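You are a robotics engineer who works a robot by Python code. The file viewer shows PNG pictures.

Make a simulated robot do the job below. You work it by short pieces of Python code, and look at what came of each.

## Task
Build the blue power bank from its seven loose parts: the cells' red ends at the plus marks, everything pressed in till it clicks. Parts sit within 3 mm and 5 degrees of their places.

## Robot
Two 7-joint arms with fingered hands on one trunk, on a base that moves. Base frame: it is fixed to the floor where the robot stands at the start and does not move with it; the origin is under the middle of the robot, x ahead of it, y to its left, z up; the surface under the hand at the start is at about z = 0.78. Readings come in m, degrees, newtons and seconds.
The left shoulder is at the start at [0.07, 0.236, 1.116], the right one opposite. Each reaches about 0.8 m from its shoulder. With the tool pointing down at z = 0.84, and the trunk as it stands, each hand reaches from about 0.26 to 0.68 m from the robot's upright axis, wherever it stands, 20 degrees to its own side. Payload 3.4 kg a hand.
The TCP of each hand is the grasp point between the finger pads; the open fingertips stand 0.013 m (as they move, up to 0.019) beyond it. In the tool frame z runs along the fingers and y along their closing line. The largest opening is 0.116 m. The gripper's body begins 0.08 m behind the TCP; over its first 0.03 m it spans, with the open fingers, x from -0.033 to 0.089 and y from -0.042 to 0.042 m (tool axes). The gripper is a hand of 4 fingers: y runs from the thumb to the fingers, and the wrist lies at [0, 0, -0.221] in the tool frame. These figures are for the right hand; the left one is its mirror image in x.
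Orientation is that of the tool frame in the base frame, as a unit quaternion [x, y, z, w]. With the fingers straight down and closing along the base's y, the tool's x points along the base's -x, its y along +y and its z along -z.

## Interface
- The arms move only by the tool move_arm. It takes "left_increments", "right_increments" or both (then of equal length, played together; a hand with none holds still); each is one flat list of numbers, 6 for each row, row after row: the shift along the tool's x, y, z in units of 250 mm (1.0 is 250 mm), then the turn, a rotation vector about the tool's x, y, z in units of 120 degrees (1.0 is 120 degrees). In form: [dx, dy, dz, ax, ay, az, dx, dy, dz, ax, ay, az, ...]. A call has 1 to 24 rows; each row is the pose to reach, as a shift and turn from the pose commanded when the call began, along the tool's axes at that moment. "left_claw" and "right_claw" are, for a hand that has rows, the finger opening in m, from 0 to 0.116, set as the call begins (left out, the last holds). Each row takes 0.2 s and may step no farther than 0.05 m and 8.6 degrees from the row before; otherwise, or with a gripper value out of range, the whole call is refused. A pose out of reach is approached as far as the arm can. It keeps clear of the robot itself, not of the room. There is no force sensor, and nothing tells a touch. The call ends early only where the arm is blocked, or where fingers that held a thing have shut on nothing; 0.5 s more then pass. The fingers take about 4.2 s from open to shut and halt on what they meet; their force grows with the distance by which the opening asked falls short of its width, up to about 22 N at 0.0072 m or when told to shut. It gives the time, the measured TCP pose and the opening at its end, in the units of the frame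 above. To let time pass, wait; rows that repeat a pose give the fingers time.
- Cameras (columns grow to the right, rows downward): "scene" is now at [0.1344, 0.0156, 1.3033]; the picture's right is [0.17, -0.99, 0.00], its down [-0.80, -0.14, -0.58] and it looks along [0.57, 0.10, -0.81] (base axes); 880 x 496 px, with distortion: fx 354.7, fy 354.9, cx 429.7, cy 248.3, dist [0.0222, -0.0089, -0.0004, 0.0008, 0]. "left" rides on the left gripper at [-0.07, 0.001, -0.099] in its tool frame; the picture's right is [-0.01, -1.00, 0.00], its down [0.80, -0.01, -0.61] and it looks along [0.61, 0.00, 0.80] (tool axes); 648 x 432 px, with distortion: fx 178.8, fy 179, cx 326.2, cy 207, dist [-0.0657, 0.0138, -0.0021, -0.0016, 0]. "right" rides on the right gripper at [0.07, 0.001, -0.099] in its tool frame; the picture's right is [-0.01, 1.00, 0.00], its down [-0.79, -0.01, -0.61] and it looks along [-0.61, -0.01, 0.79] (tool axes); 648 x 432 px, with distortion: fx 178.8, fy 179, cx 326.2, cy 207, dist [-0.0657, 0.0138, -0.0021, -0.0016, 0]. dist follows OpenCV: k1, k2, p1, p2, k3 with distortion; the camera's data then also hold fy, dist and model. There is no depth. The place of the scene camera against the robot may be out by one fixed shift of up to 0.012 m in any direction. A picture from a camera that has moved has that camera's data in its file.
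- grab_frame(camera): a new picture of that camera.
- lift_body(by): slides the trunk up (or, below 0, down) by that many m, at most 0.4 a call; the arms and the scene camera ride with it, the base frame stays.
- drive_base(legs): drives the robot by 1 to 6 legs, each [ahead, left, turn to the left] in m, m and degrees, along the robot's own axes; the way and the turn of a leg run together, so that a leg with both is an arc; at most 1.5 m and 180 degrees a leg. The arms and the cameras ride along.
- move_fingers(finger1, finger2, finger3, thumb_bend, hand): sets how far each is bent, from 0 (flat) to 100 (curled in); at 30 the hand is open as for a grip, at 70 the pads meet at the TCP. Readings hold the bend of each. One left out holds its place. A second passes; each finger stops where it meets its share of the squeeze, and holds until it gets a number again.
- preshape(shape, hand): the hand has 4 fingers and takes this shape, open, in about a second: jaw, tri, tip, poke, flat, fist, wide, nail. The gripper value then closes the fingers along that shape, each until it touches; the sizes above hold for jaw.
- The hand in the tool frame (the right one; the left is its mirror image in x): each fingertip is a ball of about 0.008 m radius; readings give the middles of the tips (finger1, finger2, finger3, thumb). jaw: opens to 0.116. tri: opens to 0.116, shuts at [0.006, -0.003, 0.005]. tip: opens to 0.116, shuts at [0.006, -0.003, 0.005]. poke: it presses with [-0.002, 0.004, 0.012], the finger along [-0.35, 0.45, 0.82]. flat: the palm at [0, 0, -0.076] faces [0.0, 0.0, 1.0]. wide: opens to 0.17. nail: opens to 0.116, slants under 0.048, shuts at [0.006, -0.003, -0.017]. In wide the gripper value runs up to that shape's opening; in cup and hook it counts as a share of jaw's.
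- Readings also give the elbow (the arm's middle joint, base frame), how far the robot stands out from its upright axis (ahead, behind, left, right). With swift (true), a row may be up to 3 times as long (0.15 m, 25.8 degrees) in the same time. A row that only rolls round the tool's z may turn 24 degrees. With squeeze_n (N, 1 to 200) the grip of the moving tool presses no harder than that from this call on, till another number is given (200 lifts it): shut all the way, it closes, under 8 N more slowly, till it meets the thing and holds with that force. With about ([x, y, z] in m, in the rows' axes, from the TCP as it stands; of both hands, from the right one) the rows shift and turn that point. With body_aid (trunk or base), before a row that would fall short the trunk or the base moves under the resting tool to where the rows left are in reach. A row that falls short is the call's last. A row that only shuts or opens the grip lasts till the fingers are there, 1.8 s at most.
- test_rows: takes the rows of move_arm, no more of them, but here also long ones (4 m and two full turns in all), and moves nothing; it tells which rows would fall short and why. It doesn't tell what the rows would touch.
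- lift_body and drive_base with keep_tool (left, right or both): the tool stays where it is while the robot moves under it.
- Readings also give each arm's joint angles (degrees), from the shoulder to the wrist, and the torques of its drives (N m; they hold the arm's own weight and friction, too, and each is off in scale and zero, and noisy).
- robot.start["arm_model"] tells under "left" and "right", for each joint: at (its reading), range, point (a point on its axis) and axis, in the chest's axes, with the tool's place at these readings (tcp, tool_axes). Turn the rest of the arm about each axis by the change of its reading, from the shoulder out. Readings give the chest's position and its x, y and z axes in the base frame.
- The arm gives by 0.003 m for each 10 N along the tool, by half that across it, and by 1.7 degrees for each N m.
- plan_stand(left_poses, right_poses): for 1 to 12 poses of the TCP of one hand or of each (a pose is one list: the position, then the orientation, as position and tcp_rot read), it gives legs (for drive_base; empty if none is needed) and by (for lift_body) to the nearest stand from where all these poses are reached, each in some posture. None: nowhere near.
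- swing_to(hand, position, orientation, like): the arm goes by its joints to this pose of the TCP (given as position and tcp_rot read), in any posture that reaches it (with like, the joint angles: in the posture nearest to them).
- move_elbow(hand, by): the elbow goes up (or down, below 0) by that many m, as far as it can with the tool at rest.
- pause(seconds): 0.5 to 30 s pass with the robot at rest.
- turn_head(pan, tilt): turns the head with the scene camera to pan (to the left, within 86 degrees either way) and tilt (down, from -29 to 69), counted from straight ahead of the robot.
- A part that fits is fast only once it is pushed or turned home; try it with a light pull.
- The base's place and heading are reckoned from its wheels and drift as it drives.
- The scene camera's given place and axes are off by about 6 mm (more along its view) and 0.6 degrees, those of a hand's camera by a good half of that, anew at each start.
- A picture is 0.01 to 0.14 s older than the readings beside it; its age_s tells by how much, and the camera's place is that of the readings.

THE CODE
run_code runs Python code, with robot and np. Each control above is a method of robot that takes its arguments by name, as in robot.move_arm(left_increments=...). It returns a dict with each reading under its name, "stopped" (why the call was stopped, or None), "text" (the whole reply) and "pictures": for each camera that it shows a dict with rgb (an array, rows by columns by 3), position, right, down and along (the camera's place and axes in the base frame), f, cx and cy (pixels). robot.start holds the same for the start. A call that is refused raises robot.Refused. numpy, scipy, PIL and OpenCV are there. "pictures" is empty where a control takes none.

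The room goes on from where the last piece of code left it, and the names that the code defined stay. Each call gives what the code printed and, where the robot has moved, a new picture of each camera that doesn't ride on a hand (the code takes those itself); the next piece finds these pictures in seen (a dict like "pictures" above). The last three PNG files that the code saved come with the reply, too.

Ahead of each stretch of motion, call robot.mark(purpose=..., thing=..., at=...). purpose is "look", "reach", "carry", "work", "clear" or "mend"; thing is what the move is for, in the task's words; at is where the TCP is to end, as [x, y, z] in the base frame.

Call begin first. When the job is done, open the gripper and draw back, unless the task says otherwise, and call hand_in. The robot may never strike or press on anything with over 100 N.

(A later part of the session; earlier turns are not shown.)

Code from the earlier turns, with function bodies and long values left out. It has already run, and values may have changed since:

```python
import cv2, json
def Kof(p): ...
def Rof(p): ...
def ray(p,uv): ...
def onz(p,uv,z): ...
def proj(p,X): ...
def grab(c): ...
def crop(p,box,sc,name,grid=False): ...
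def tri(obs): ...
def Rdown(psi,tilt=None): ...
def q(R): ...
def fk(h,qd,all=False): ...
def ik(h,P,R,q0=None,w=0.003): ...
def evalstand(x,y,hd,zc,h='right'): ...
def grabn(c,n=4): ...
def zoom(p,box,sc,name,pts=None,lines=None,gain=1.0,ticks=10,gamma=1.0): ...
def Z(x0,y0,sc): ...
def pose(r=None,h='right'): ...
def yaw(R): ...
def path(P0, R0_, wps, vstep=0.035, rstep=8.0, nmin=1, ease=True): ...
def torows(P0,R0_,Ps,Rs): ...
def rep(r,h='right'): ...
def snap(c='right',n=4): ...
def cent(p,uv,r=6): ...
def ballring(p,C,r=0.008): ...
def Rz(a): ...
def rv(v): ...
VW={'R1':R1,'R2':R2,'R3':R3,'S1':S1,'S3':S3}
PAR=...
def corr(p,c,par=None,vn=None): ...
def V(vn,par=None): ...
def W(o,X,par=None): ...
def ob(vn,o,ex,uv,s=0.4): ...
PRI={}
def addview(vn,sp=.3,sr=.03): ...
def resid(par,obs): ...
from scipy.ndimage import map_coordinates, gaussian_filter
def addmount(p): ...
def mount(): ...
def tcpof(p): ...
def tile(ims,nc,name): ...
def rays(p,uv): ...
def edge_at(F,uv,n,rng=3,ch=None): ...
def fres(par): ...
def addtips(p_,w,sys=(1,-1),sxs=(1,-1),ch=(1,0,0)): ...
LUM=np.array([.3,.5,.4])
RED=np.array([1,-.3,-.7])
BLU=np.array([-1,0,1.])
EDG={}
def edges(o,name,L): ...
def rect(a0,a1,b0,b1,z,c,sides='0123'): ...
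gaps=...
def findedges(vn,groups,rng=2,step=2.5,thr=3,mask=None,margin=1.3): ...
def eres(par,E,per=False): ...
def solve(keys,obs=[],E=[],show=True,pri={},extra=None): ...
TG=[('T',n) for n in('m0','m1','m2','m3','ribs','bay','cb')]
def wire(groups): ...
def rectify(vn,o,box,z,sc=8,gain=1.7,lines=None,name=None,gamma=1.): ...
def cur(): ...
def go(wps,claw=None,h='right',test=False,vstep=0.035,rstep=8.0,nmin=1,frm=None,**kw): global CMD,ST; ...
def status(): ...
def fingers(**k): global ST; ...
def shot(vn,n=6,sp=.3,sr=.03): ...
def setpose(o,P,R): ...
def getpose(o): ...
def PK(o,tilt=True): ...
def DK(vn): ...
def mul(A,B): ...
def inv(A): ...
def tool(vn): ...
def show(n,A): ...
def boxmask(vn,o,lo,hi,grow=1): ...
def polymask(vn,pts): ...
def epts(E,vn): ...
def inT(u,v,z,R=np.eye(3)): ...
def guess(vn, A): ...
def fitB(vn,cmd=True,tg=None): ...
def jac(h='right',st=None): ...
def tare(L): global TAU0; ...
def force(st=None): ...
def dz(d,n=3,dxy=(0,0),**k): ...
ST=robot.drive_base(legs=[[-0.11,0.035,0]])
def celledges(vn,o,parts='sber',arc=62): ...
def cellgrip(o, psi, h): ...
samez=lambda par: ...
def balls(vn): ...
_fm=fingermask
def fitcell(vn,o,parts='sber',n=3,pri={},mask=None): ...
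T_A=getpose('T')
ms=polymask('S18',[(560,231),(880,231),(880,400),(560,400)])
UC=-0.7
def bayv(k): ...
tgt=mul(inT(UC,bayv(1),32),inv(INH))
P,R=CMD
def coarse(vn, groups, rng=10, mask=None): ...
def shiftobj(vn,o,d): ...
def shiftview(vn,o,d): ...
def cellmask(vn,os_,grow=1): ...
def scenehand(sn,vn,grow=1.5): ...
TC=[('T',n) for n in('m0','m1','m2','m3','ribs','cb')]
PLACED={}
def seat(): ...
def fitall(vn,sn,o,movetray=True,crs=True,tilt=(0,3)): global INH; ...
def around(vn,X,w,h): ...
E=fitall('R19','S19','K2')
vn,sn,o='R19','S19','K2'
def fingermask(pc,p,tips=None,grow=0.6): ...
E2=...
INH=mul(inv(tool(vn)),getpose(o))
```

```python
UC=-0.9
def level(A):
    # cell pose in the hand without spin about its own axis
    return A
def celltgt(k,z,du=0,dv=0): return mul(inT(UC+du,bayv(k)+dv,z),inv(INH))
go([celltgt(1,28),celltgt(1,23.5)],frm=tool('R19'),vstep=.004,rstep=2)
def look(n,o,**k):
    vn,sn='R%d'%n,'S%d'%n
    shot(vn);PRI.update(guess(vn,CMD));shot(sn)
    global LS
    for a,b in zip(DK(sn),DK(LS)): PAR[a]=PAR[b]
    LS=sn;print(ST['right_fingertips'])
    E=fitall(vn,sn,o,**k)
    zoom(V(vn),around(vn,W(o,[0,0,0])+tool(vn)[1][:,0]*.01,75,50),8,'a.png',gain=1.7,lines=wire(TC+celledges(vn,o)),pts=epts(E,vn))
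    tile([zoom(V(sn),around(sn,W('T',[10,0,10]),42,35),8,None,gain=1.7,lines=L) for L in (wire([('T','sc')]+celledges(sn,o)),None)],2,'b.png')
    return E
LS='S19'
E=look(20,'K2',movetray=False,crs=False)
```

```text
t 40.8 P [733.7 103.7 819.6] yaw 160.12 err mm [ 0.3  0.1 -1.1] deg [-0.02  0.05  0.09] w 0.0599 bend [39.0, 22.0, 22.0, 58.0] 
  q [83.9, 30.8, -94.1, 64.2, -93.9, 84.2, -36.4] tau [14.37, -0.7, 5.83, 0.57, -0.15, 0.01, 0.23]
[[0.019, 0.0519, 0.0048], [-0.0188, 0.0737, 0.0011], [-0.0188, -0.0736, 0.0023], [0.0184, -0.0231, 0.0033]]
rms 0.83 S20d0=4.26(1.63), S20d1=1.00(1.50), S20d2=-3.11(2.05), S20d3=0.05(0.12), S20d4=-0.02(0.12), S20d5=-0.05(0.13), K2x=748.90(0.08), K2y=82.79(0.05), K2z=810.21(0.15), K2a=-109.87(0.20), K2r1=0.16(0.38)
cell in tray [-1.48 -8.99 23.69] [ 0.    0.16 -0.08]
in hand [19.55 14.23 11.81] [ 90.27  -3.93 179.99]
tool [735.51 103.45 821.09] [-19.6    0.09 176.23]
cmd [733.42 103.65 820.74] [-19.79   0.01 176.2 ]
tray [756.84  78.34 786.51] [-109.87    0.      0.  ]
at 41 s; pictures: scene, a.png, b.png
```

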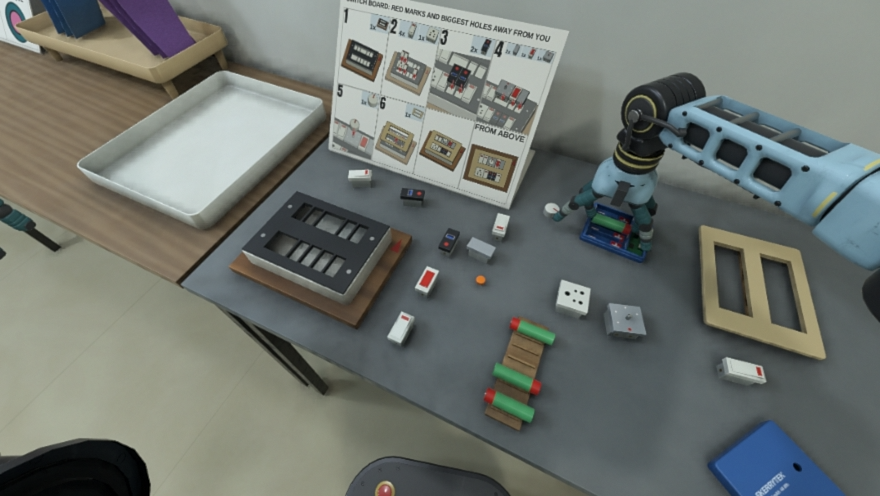

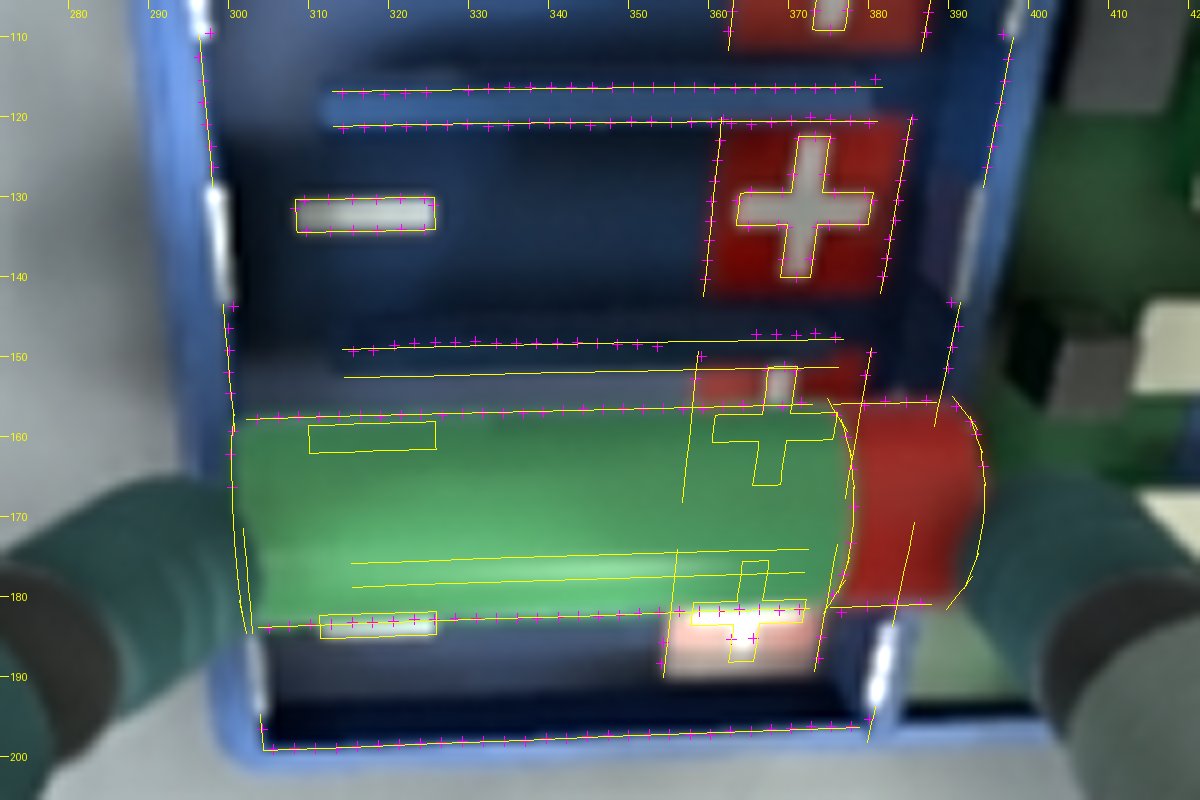

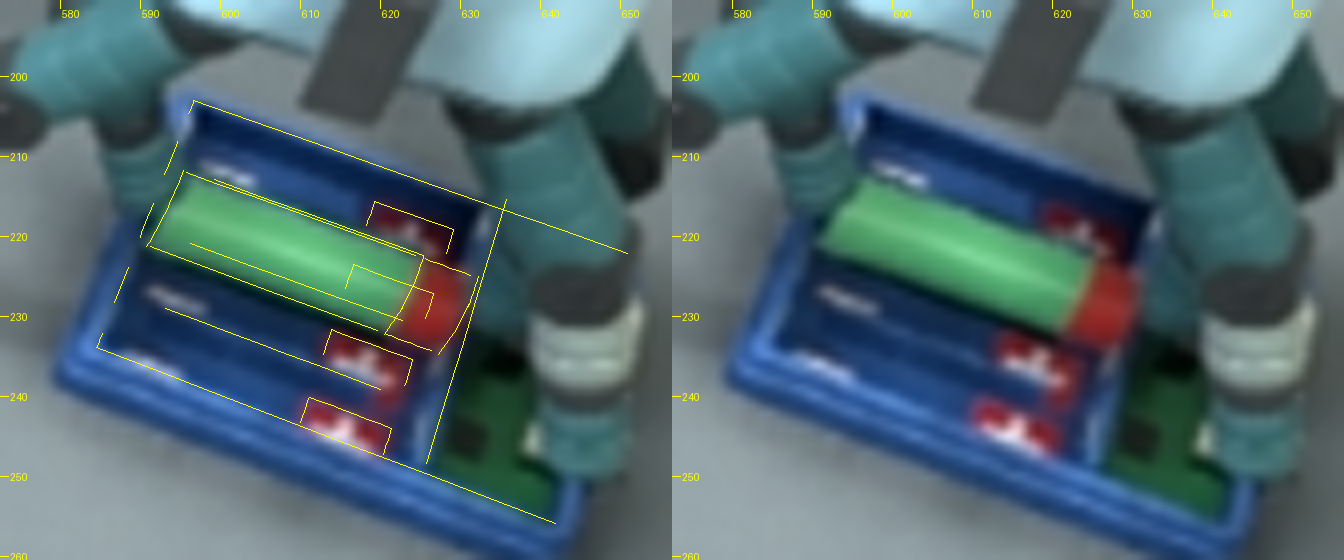

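```python
go([celltgt(1,22.3),celltgt(1,16)],frm=tool('R20'),vstep=.002)
force_=None
E=look(21,'K2',movetray=False,crs=False)
```

```text
t 42.4 P [732.  104.  812.2] yaw 160.20 err mm [-1.3  0.3 -1.1] deg [ 0.12 -0.02  0.2 ] w 0.0602 bend [39.0, 22.0, 22.0, 58.0] 
  q [83.2, 31.0, -94.4, 64.6, -94.2, 83.3, -36.1] tau [13.85, -0.86, 5.58, 0.48, -0.09, -0.04, 0.22]
[[0.019, 0.0534, 0.0045], [-0.0188, 0.0737, 0.0011], [-0.0188, -0.0736, 0.0023], [0.0184, -0.0231, 0.0033]]
rms 1.02 S21d0=3.49(1.75), S21d1=1.54(1.63), S21d2=-3.61(2.12), S21d3=0.12(0.13), S21d4=-0.03(0.13), S21d5=-0.10(0.13), K2x=747.23(0.09), K2y=83.07(0.05), K2z=803.08(0.15), K2a=-110.45(0.20), K2r1=0.57(0.39)
cell in tray [ -1.18 -10.65  16.57] [-0.59  0.57 -0.07]
in hand [19.9  14.36 11.31] [ 90.78  -4.48 179.95]
tool [733.59 103.98 813.42] [-19.67   0.08 176.09]
cmd [733.31 103.65 813.33] [-19.6    0.01 176.07]
tray [756.84  78.34 786.51] [-109.87    0.      0.  ]
at 42 s; pictures: scene, a.png, b.png
```

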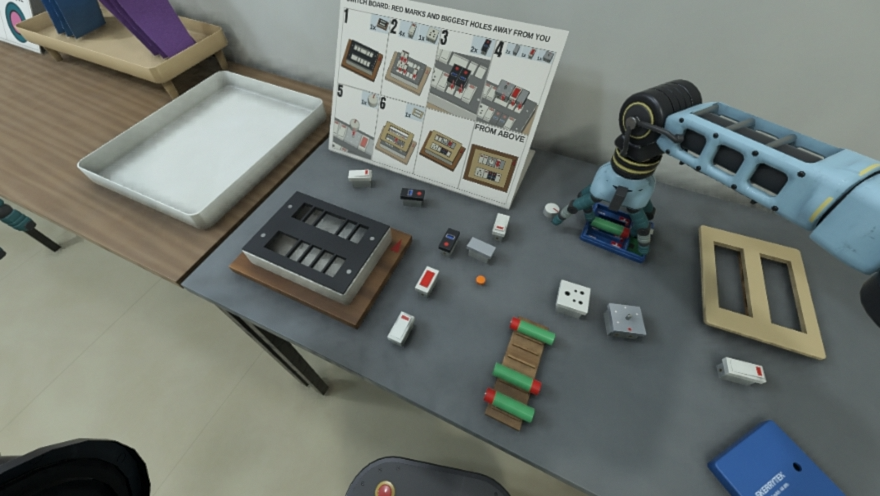

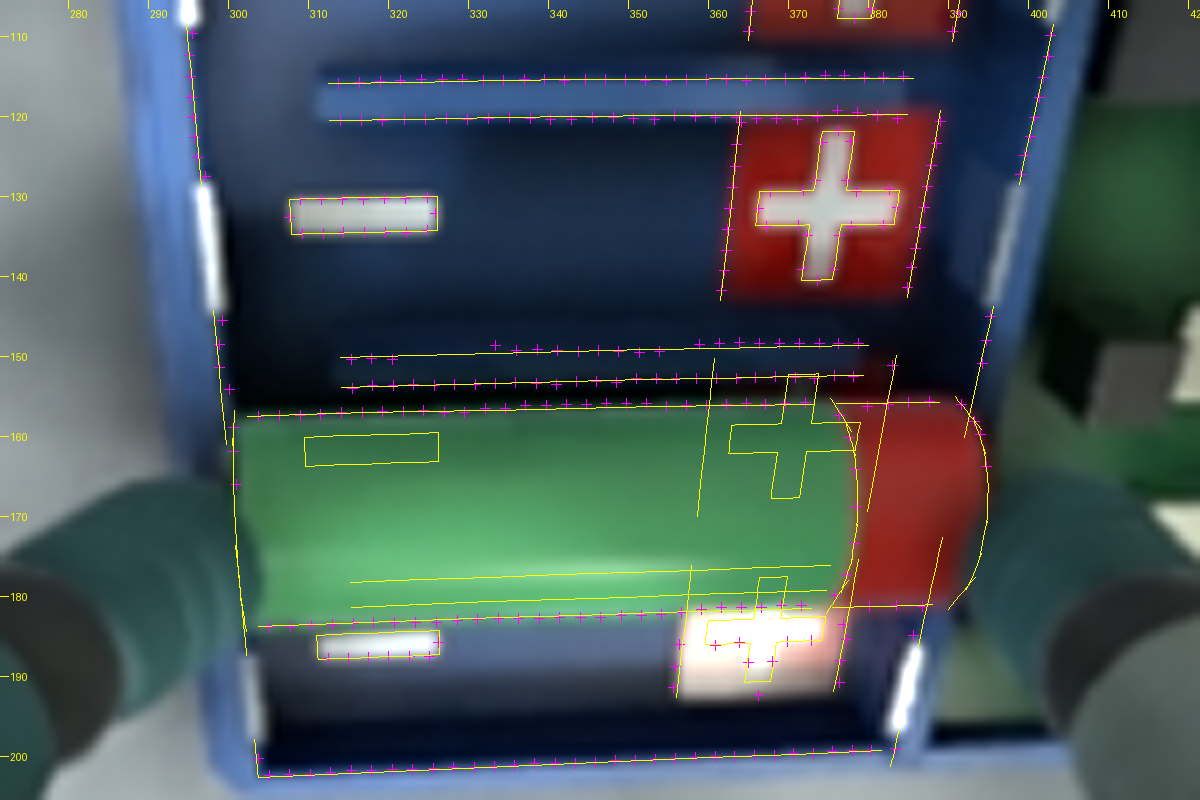

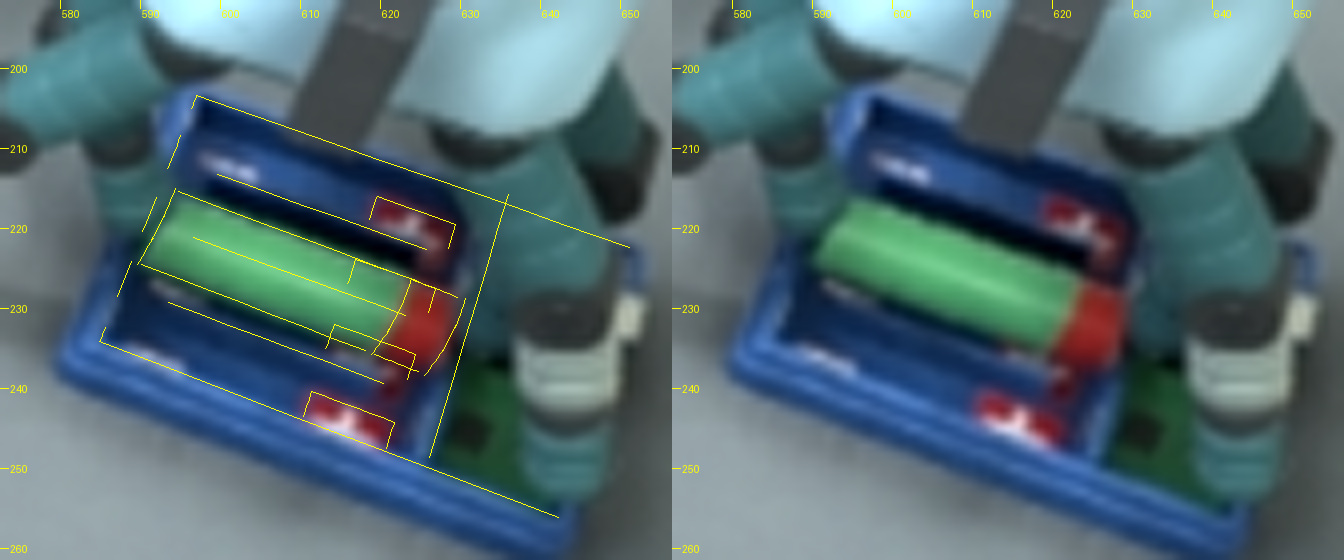

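```python
tare(['R19','R20','R21'])
go([celltgt(1,12.8)],frm=tool('R21'),vstep=.002);force()
fingers(finger1=36,thumb_bend=45)
robot.mark(purpose='work',thing='cell',at=[0.729,0.089,0.811])
HG=11.2
def baygrip(k,psi,h=HG):
    R=Rdown(psi);return W('T',[UC,bayv(k),9.07+h])-R@[.019,0,.005],R
g=baygrip(1,PAR['Ta']-90,HG+.8)
go([g],frm=CMD,vstep=.008)
shot('R22');PRI.update(guess('R22',CMD));INH=mul(inv(CMD),inT(UC,bayv(1),9.1))
E=look(22,'K2',movetray=False,crs=False,tilt=(0,1))
```

```text
t 43.5 P [731.4 102.7 809.4] yaw 160.50 err mm [-1.5 -1.1 -0.1] deg [-0.07  0.55  0.42] w 0.0601 bend [39.0, 22.0, 22.0, 58.0] 
  q [83.0, 30.6, -94.8, 64.6, -95.0, 83.1, -36.0] tau [11.19, 0.73, 3.8, 0.48, -0.12, 0.15, 0.22]
force on hand [3.6 2.1 3.7] fz only 6.6 dtau [-3.12  1.21 -1.94 -0.12  0.    0.17 -0.  ]
t 44.6 None fingers 0.0872 [36.0, 22.0, 22.0, 44.0] [[0.0194, 0.0583, 0.005], [-0.0188, 0.0737, 0.0011], [-0.0188, -0.0736, 0.0023], [0.0187, -0.0444, 0.0053]]
t 45.7 P [728.3  88.9 811.4] yaw 159.79 err mm [-0.5 -0.5 -1.2] deg [-0.21  0.46  0.34] w 0.087 bend [36.0, 22.0, 22.0, 45.0] 
  q [82.3, 36.6, -93.1, 69.4, -93.5, 80.4, -36.9] tau [14.14, 0.07, 6.21, 0.89, 0.01, 0.03, 0.17]
[[0.0194, 0.0583, 0.005], [-0.0188, 0.0737, 0.0011], [-0.0188, -0.0736, 0.0023], [0.0187, -0.0444, 0.0053]]
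rms 1.05 S22d0=4.75(1.78), S22d1=3.29(1.70), S22d2=-2.99(2.21), S22d3=0.19(0.13), S22d4=0.00(0.13), S22d5=-0.15(0.13), K2x=747.01(0.07), K2y=83.07(0.05), K2z=801.30(0.14), K2a=-109.57(0.23), K2r1=-0.88(0.38)
cell in tray [ -1.11 -10.85  14.78] [ 0.3  -0.88  0.21]
in hand [19.08 -1.34 10.86] [  89.65    0.71 -180.  ]
tool [728.59  88.35 812.09] [-19.91  -0.21 179.83]
cmd [728.83  89.42 812.58] [-19.87   0.   180.  ]
tray [756.84  78.34 786.51] [-109.87    0.      0.  ]
at 46 s; pictures: scene, a.png, b.png
```

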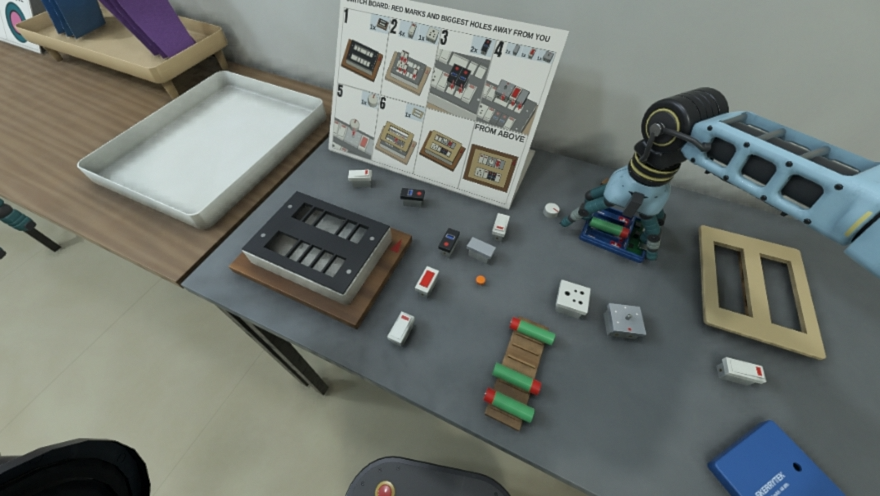

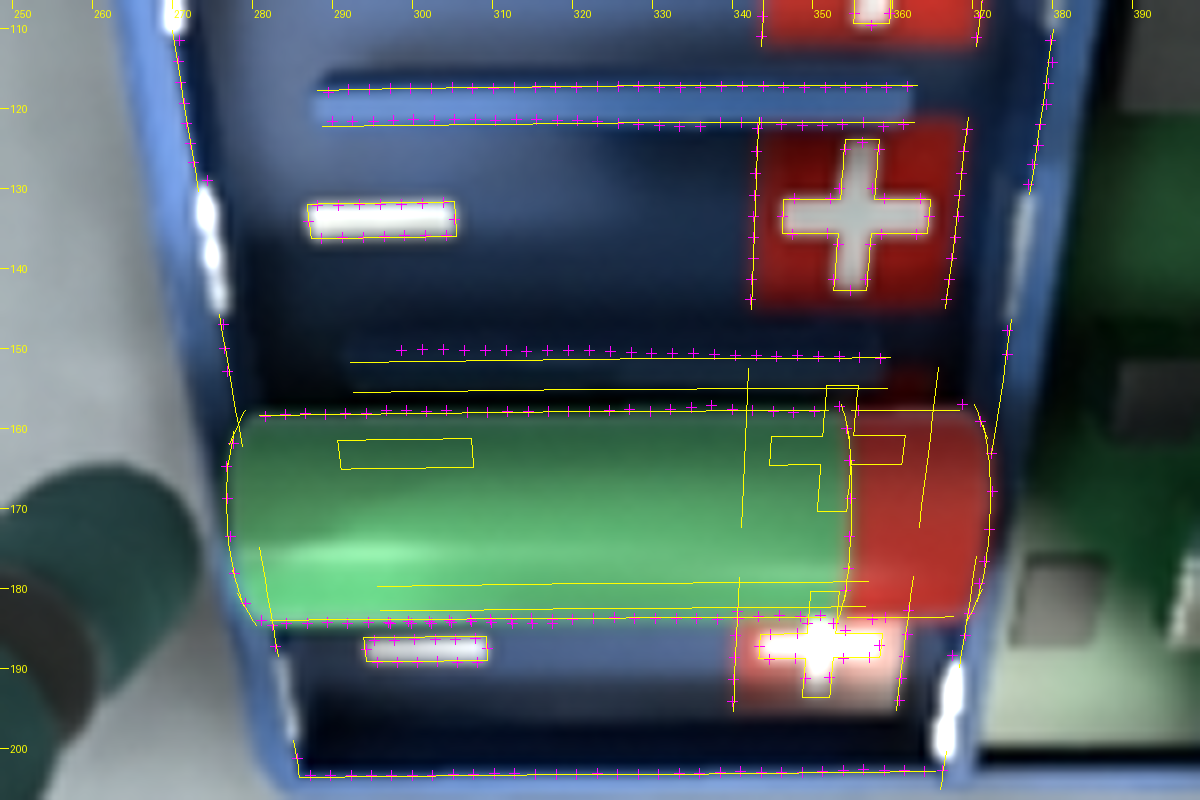

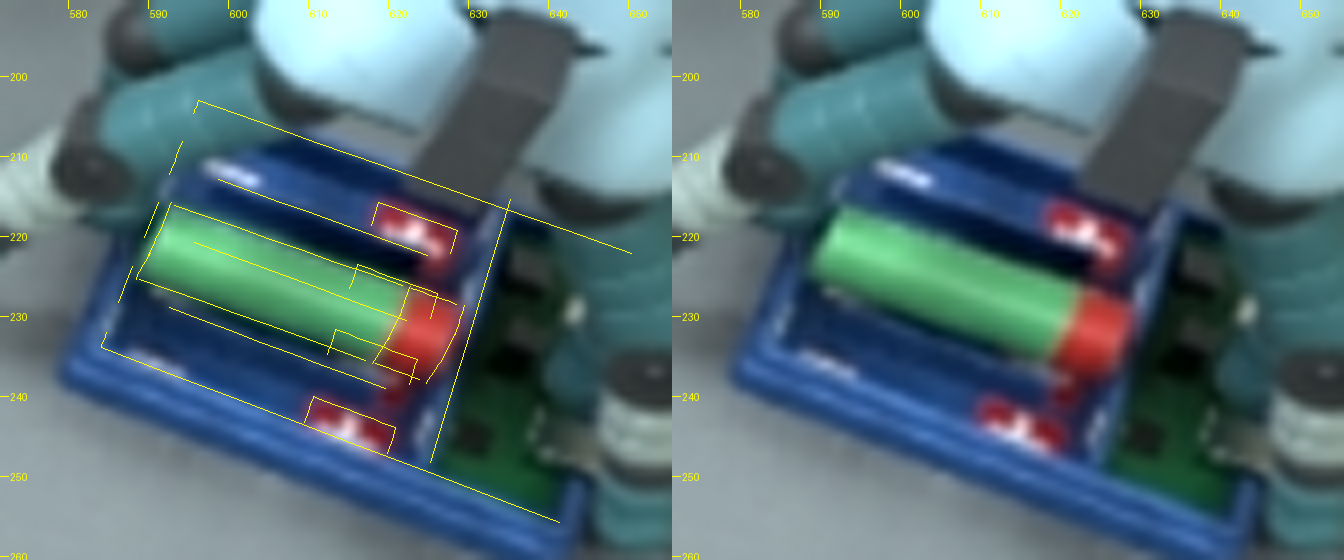

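```python
g=baygrip(1,PAR['Ta']-90,5.7+11.6)
go([g],frm=tool('R22'),vstep=.004)
fingers(finger1=54,thumb_bend=49)
dz(-9,6);force();print(ST['right_fingertips'])
def look2(n,o,z=None):
    # under load: start from the reading, not from the command
    global CMD,INH
    c=CMD;P,R=cur();CMD=(np.r_[c[0][:2],P[2]+ZOFF/1000],c[1])
    INH=(np.array([.019,0,.0165]),INH[1]) if z is None else mul(inv(CMD),inT(UC,z[0],z[1]))
    try: E=look(n,o,movetray=False,crs=False,tilt=(0,2))
    finally: CMD=c
    return E
ZOFF=1.
E=look2(23,'K2')
```

```text
t 46.6 P [727.1  90.  816.5] yaw 159.85 err mm [-1.7  0.6 -1.4] deg [0.18 0.04 0.29] w 0.087 bend [36.0, 22.0, 22.0, 45.0] 
  q [82.7, 36.8, -92.7, 69.5, -92.9, 81.0, -37.2] tau [14.62, -0.73, 6.23, 0.97, -0.06, 0.07, 0.23]
t 48.0 None fingers 0.0598 [51.0, 22.0, 22.0, 48.0] [[0.0185, 0.0347, 0.0058], [-0.0188, 0.0737, 0.0011], [-0.0188, -0.0736, 0.0023], [0.0198, -0.0404, 0.0051]]
t 49.8 P [727.2  90.9 811.5] yaw 159.84 err mm [-1.6  1.5  2.6] deg [0.79 0.42 0.3 ] w 0.0583 bend [54.0, 22.0, 22.0, 45.0] 
  q [82.0, 36.7, -92.6, 69.1, -93.2, 79.8, -37.5] tau [10.07, 0.02, 3.47, 0.9, -0.19, 0.11, 0.23]
force on hand [3.7 0.6 5.5] fz only 7.9 dtau [-4.24  0.5  -2.27  0.3  -0.07  0.13  0.01]
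[[0.0186, 0.0314, 0.0053], [-0.0188, 0.0737, 0.0011], [-0.0188, -0.0736, 0.0023], [0.018, -0.0437, 0.0048]]
[[0.0186, 0.0314, 0.0053], [-0.0188, 0.0737, 0.0011], [-0.0188, -0.0736, 0.0023], [0.018, -0.0437, 0.0048]]
rms 0.73 S23d0=3.58(1.92), S23d1=3.67(1.60), S23d2=-5.66(2.89), S23d3=0.24(0.13), S23d4=0.03(0.13), S23d5=-0.14(0.14), K2x=735.48(19.08), K2y=57.50(46.17), K2z=798.72(0.65), K2a=-114.98(0.90), K2r1=2.53(1.10)
cell in tray [ 26.87 -13.01  12.2 ] [-5.11  2.53  0.09]
in hand [16.03 27.48 14.46] [  95.39   -2.33 -179.98]
tool [729.54  88.72 813.25] [ -19.59   -0.08 -179.8 ]
cmd [728.83  89.42 812.53] [-19.87   0.   180.  ]
tray [756.84  78.34 786.51] [-109.87    0.      0.  ]
at 50 s; pictures: scene, a.png, b.png
```

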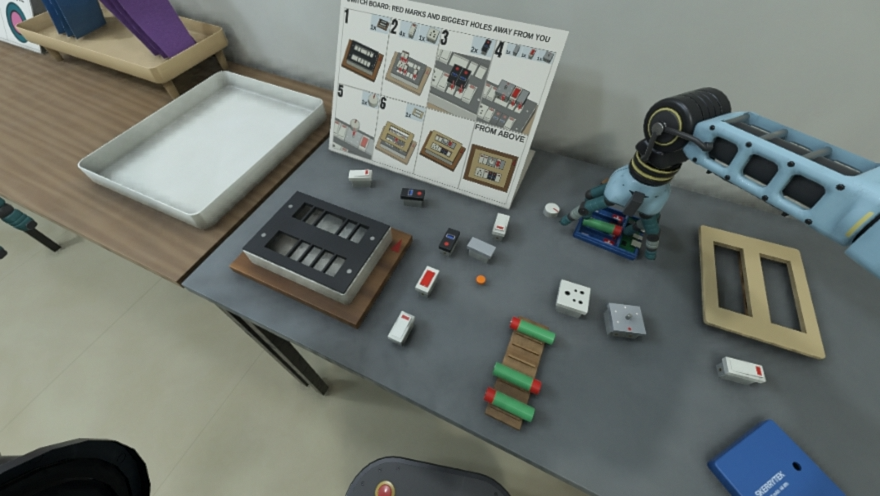

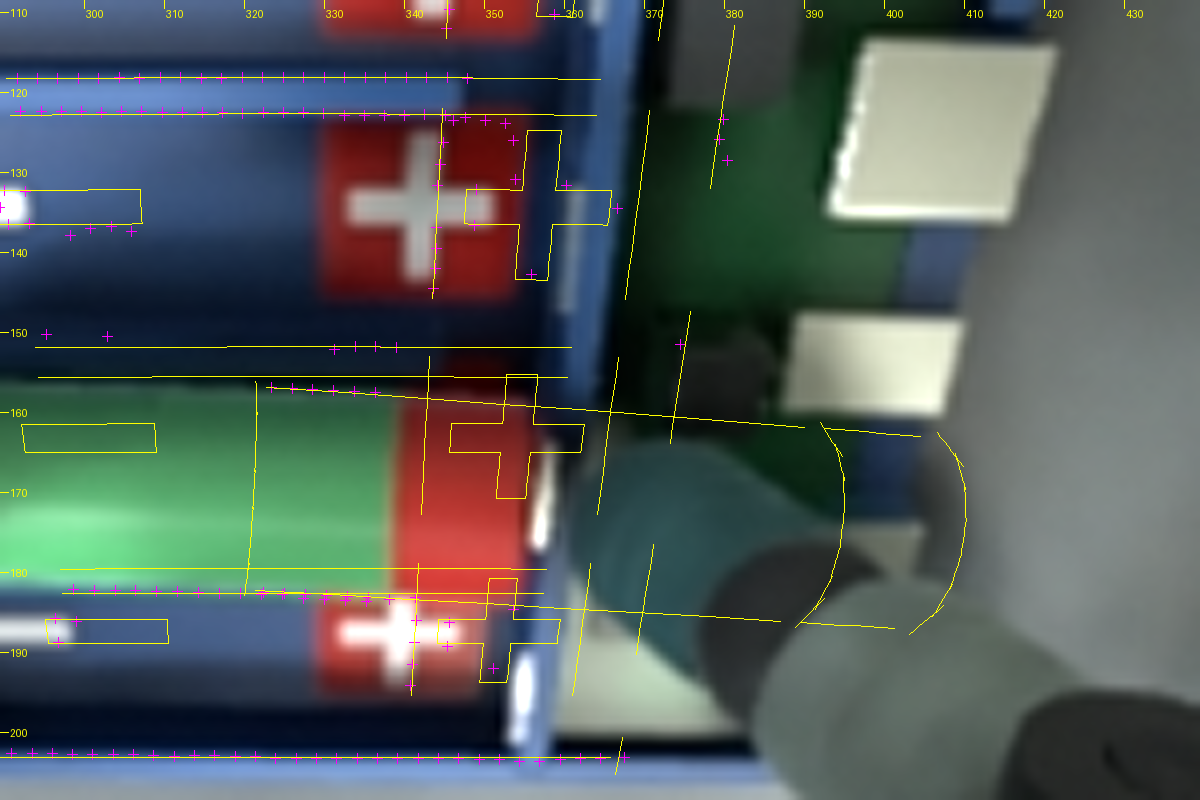

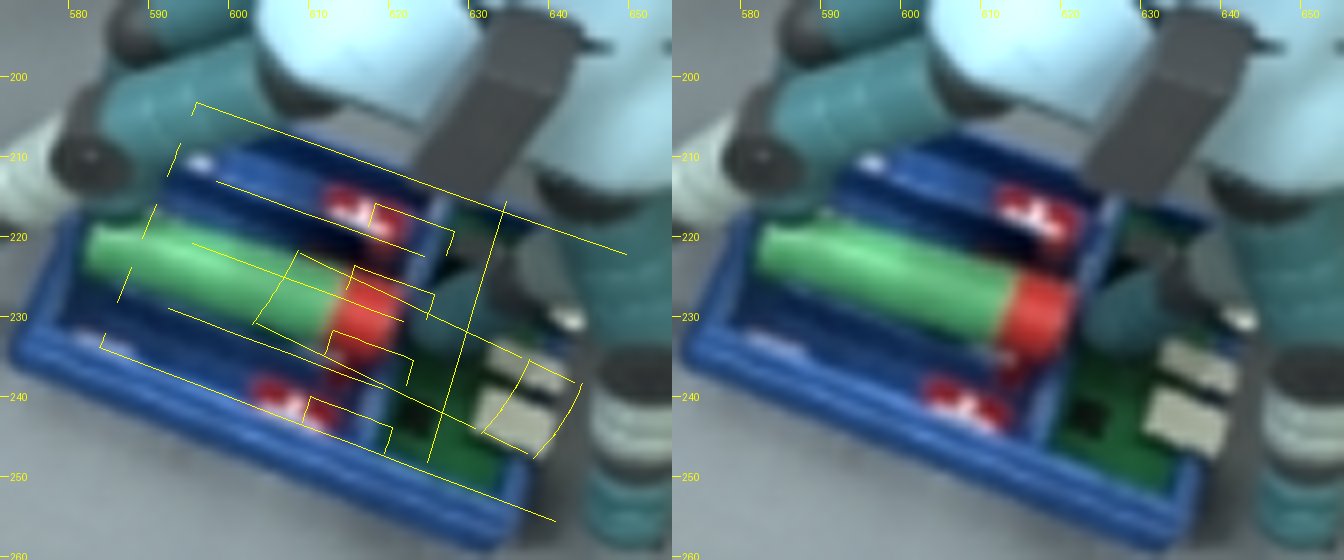

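```python
c=CMD;P,R=cur();PRI.update(guess('R23',(np.r_[c[0][:2],P[2]+.001],c[1])))
d=coarse('R23',TC,16);print(d);shiftobj('R23','T',d)
INH=mul(inv(tool('R23')),inT(UC,bayv(1),9.1))
for a,b in zip(DK('S23'),DK('S22')): PAR[a]=PAR[b]
E=fitall('R23','S23','K2',tilt=(0,2))
def pics(vn,sn,o,E):
    zoom(V(vn),around(vn,W(o,[0,0,0])+tool(vn)[1][:,0]*.005,80,50),8,'a.png',gain=1.7,lines=wire(TC+celledges(vn,o))+balls(vn),pts=epts(E,vn))
    tile([zoom(V(sn),around(sn,W('T',[10,0,10]),42,35),8,None,gain=1.7,lines=L) for L in (wire([('T','sc')]+celledges(sn,o)),None)],2,'b.png')
pics('R23','S23','K2',E)
zoom(V('R23'),(235,125,395,215),8,'c.png',gain=1.8)
```

```text
[-15.   1.]
rms 1.16 S23d0=3.74(1.76), S23d1=5.43(1.60), S23d2=-2.92(2.26), S23d3=0.21(0.12), S23d4=0.04(0.13), S23d5=-0.27(0.15), K2x=750.29(0.09), K2y=94.18(0.06), K2z=797.33(0.18), K2a=-110.07(0.21), K2r1=-5.70(0.41)
cell in tray [ -1.26 -11.11  12.  ] [ 0.25 -5.7   0.21]
in hand [ 18.12 -11.18  15.04] [  90.15    5.96 -180.  ]
tool [729.37  89.79 812.25] [ -19.91   -0.21 -179.74]
cmd [728.83  89.42 808.88] [-19.87   0.   180.  ]
tray [760.27  89.14 785.33] [-110.33    0.      0.  ]
at 50 s; pictures: a.png, b.png, c.png
```

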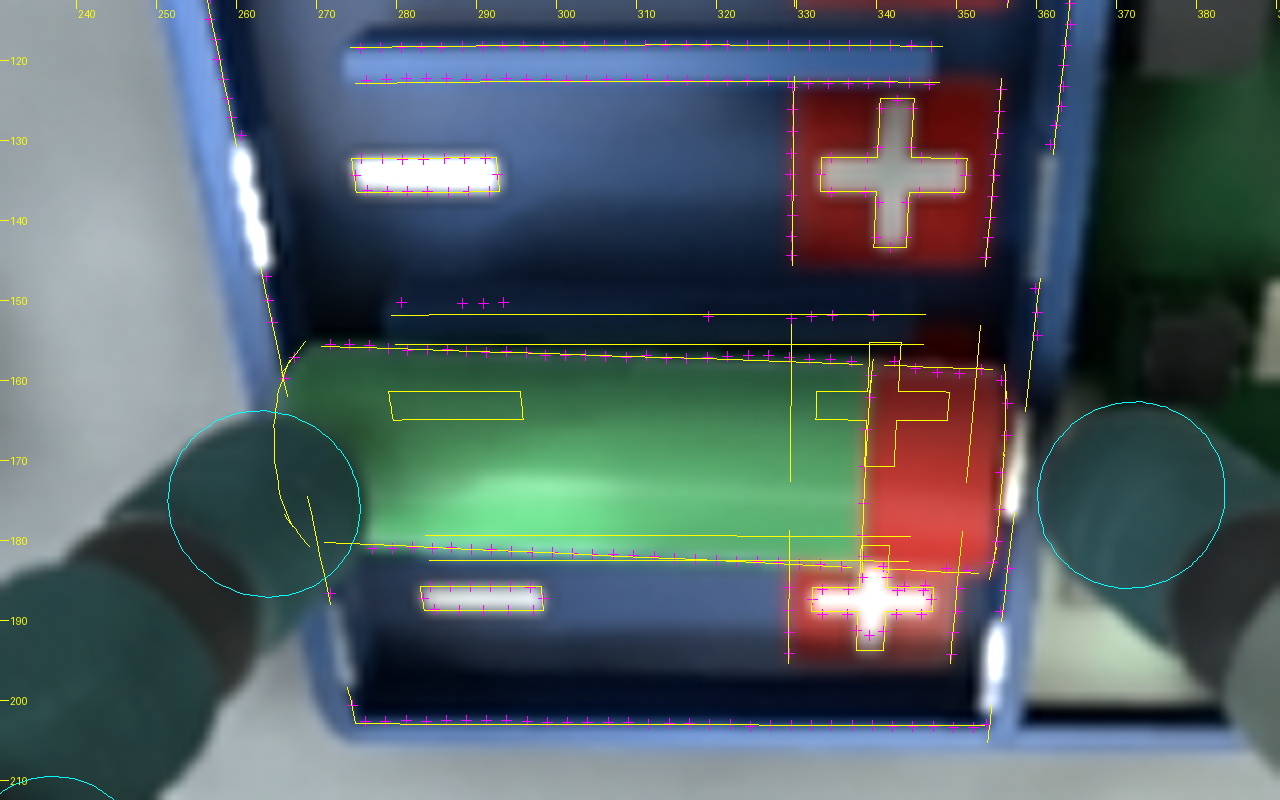

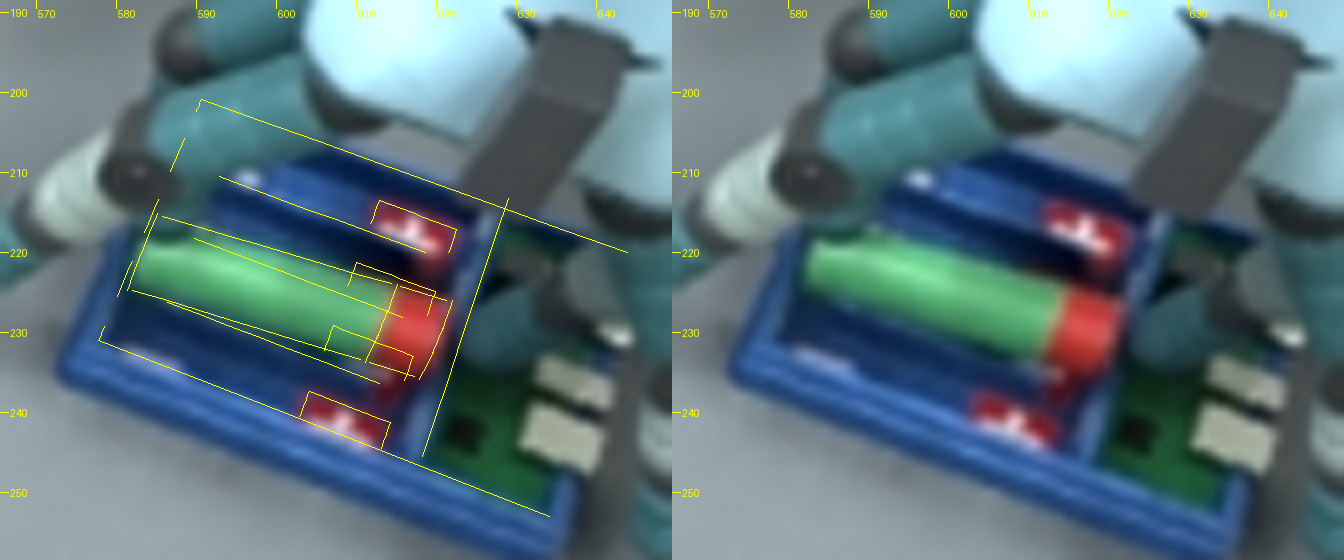

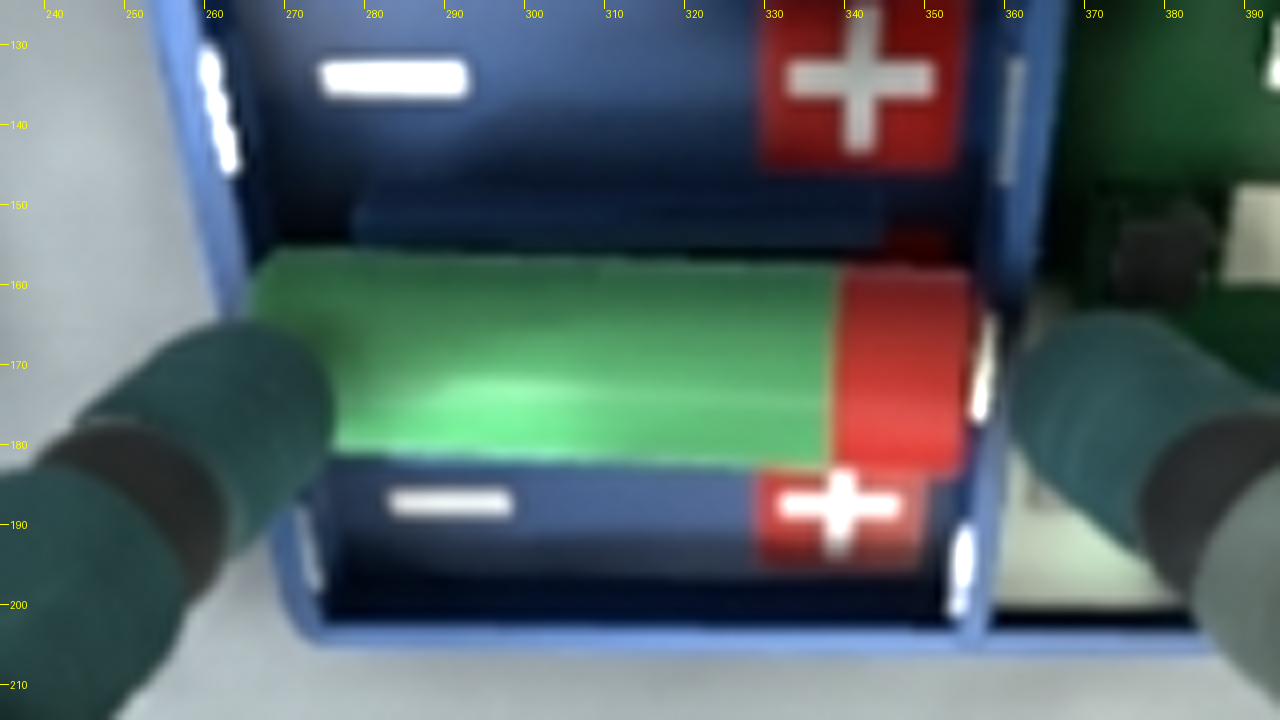

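```python
def presspose(k,psi,zball): return baygrip(k,psi,zball-9.07)
frm=(np.r_[tool('R23')[0][:2],CMD[0][2]],CMD[1])
g=presspose(1,PAR['Ta']-90,35.5)
go([(frm[0]+[0,0,.011],frm[1]),g],frm=frm,vstep=.008)
fingers(finger1=58,thumb_bend=58)
go([presspose(1,PAR['Ta']-90,19)],frm=CMD,vstep=.003);force();print(ST['right_fingertips'])
E=look2(24,'K2',z=(bayv(1),9.1))
zoom(V('R24'),(245,120,405,210),8,'c.png',gain=1.8)
```

```text
t 50.9 P [732.3 101.1 824.4] yaw 159.29 err mm [-0.   0.7 -1.4] deg [0.33 0.04 0.38] w 0.0608 bend [54.0, 22.0, 22.0, 44.0] 
  q [83.4, 35.1, -92.2, 68.6, -92.8, 81.9, -35.9] tau [14.23, -0.59, 5.95, 0.68, -0.14, -0.01, 0.22]
t 51.7 None fingers 0.0401 [57.0, 22.0, 22.0, 57.0] [[0.019, 0.0273, 0.0047], [-0.0188, 0.0737, 0.0011], [-0.0188, -0.0736, 0.0023], [0.0175, -0.0277, 0.0054]]
t 53.6 P [730.5 101.  813.7] yaw 159.44 err mm [-1.8  0.6  4.4] deg [0.27 0.78 0.24] w 0.0399 bend [57.0, 22.0, 22.0, 56.0] 
  q [82.3, 34.8, -92.6, 68.2, -93.7, 80.4, -36.0] tau [6.99, -0.04, 2.4, 0.65, 0.1, -0.38, 0.23]
force on hand [ 1.1 -0.1 12.1] fz only 12.7 dtau [-7.32  0.44 -3.34  0.05  0.22 -0.36  0.01]
[[0.0193, 0.0283, 0.004], [-0.0188, 0.0737, 0.0011], [-0.0188, -0.0736, 0.0023], [0.019, -0.0271, 0.004]]
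[[0.0193, 0.0283, 0.004], [-0.0188, 0.0737, 0.0011], [-0.0188, -0.0736, 0.0023], [0.019, -0.0271, 0.004]]
rms 0.99 S24d0=3.18(1.83), S24d1=6.96(1.66), S24d2=-4.27(2.46), S24d3=0.26(0.13), S24d4=0.09(0.13), S24d5=-0.36(0.15), K2x=750.47(0.08), K2y=94.06(0.06), K2z=794.91(0.20), K2a=-109.61(0.26), K2r1=-0.55(0.58)
cell in tray [ -1.2  -10.9    9.58] [ 0.71 -0.55  0.41]
in hand [20.04 -1.98 19.87] [ 89.35   0.58 180.  ]
tool [730.85  99.18 814.63] [ -20.26   -0.41 -179.97]
cmd [732.35 100.45 814.7 ] [-20.33   0.   180.  ]
tray [760.27  89.14 785.33] [-110.33    0.      0.  ]
at 54 s; pictures: scene, a.png, b.png, c.png
```

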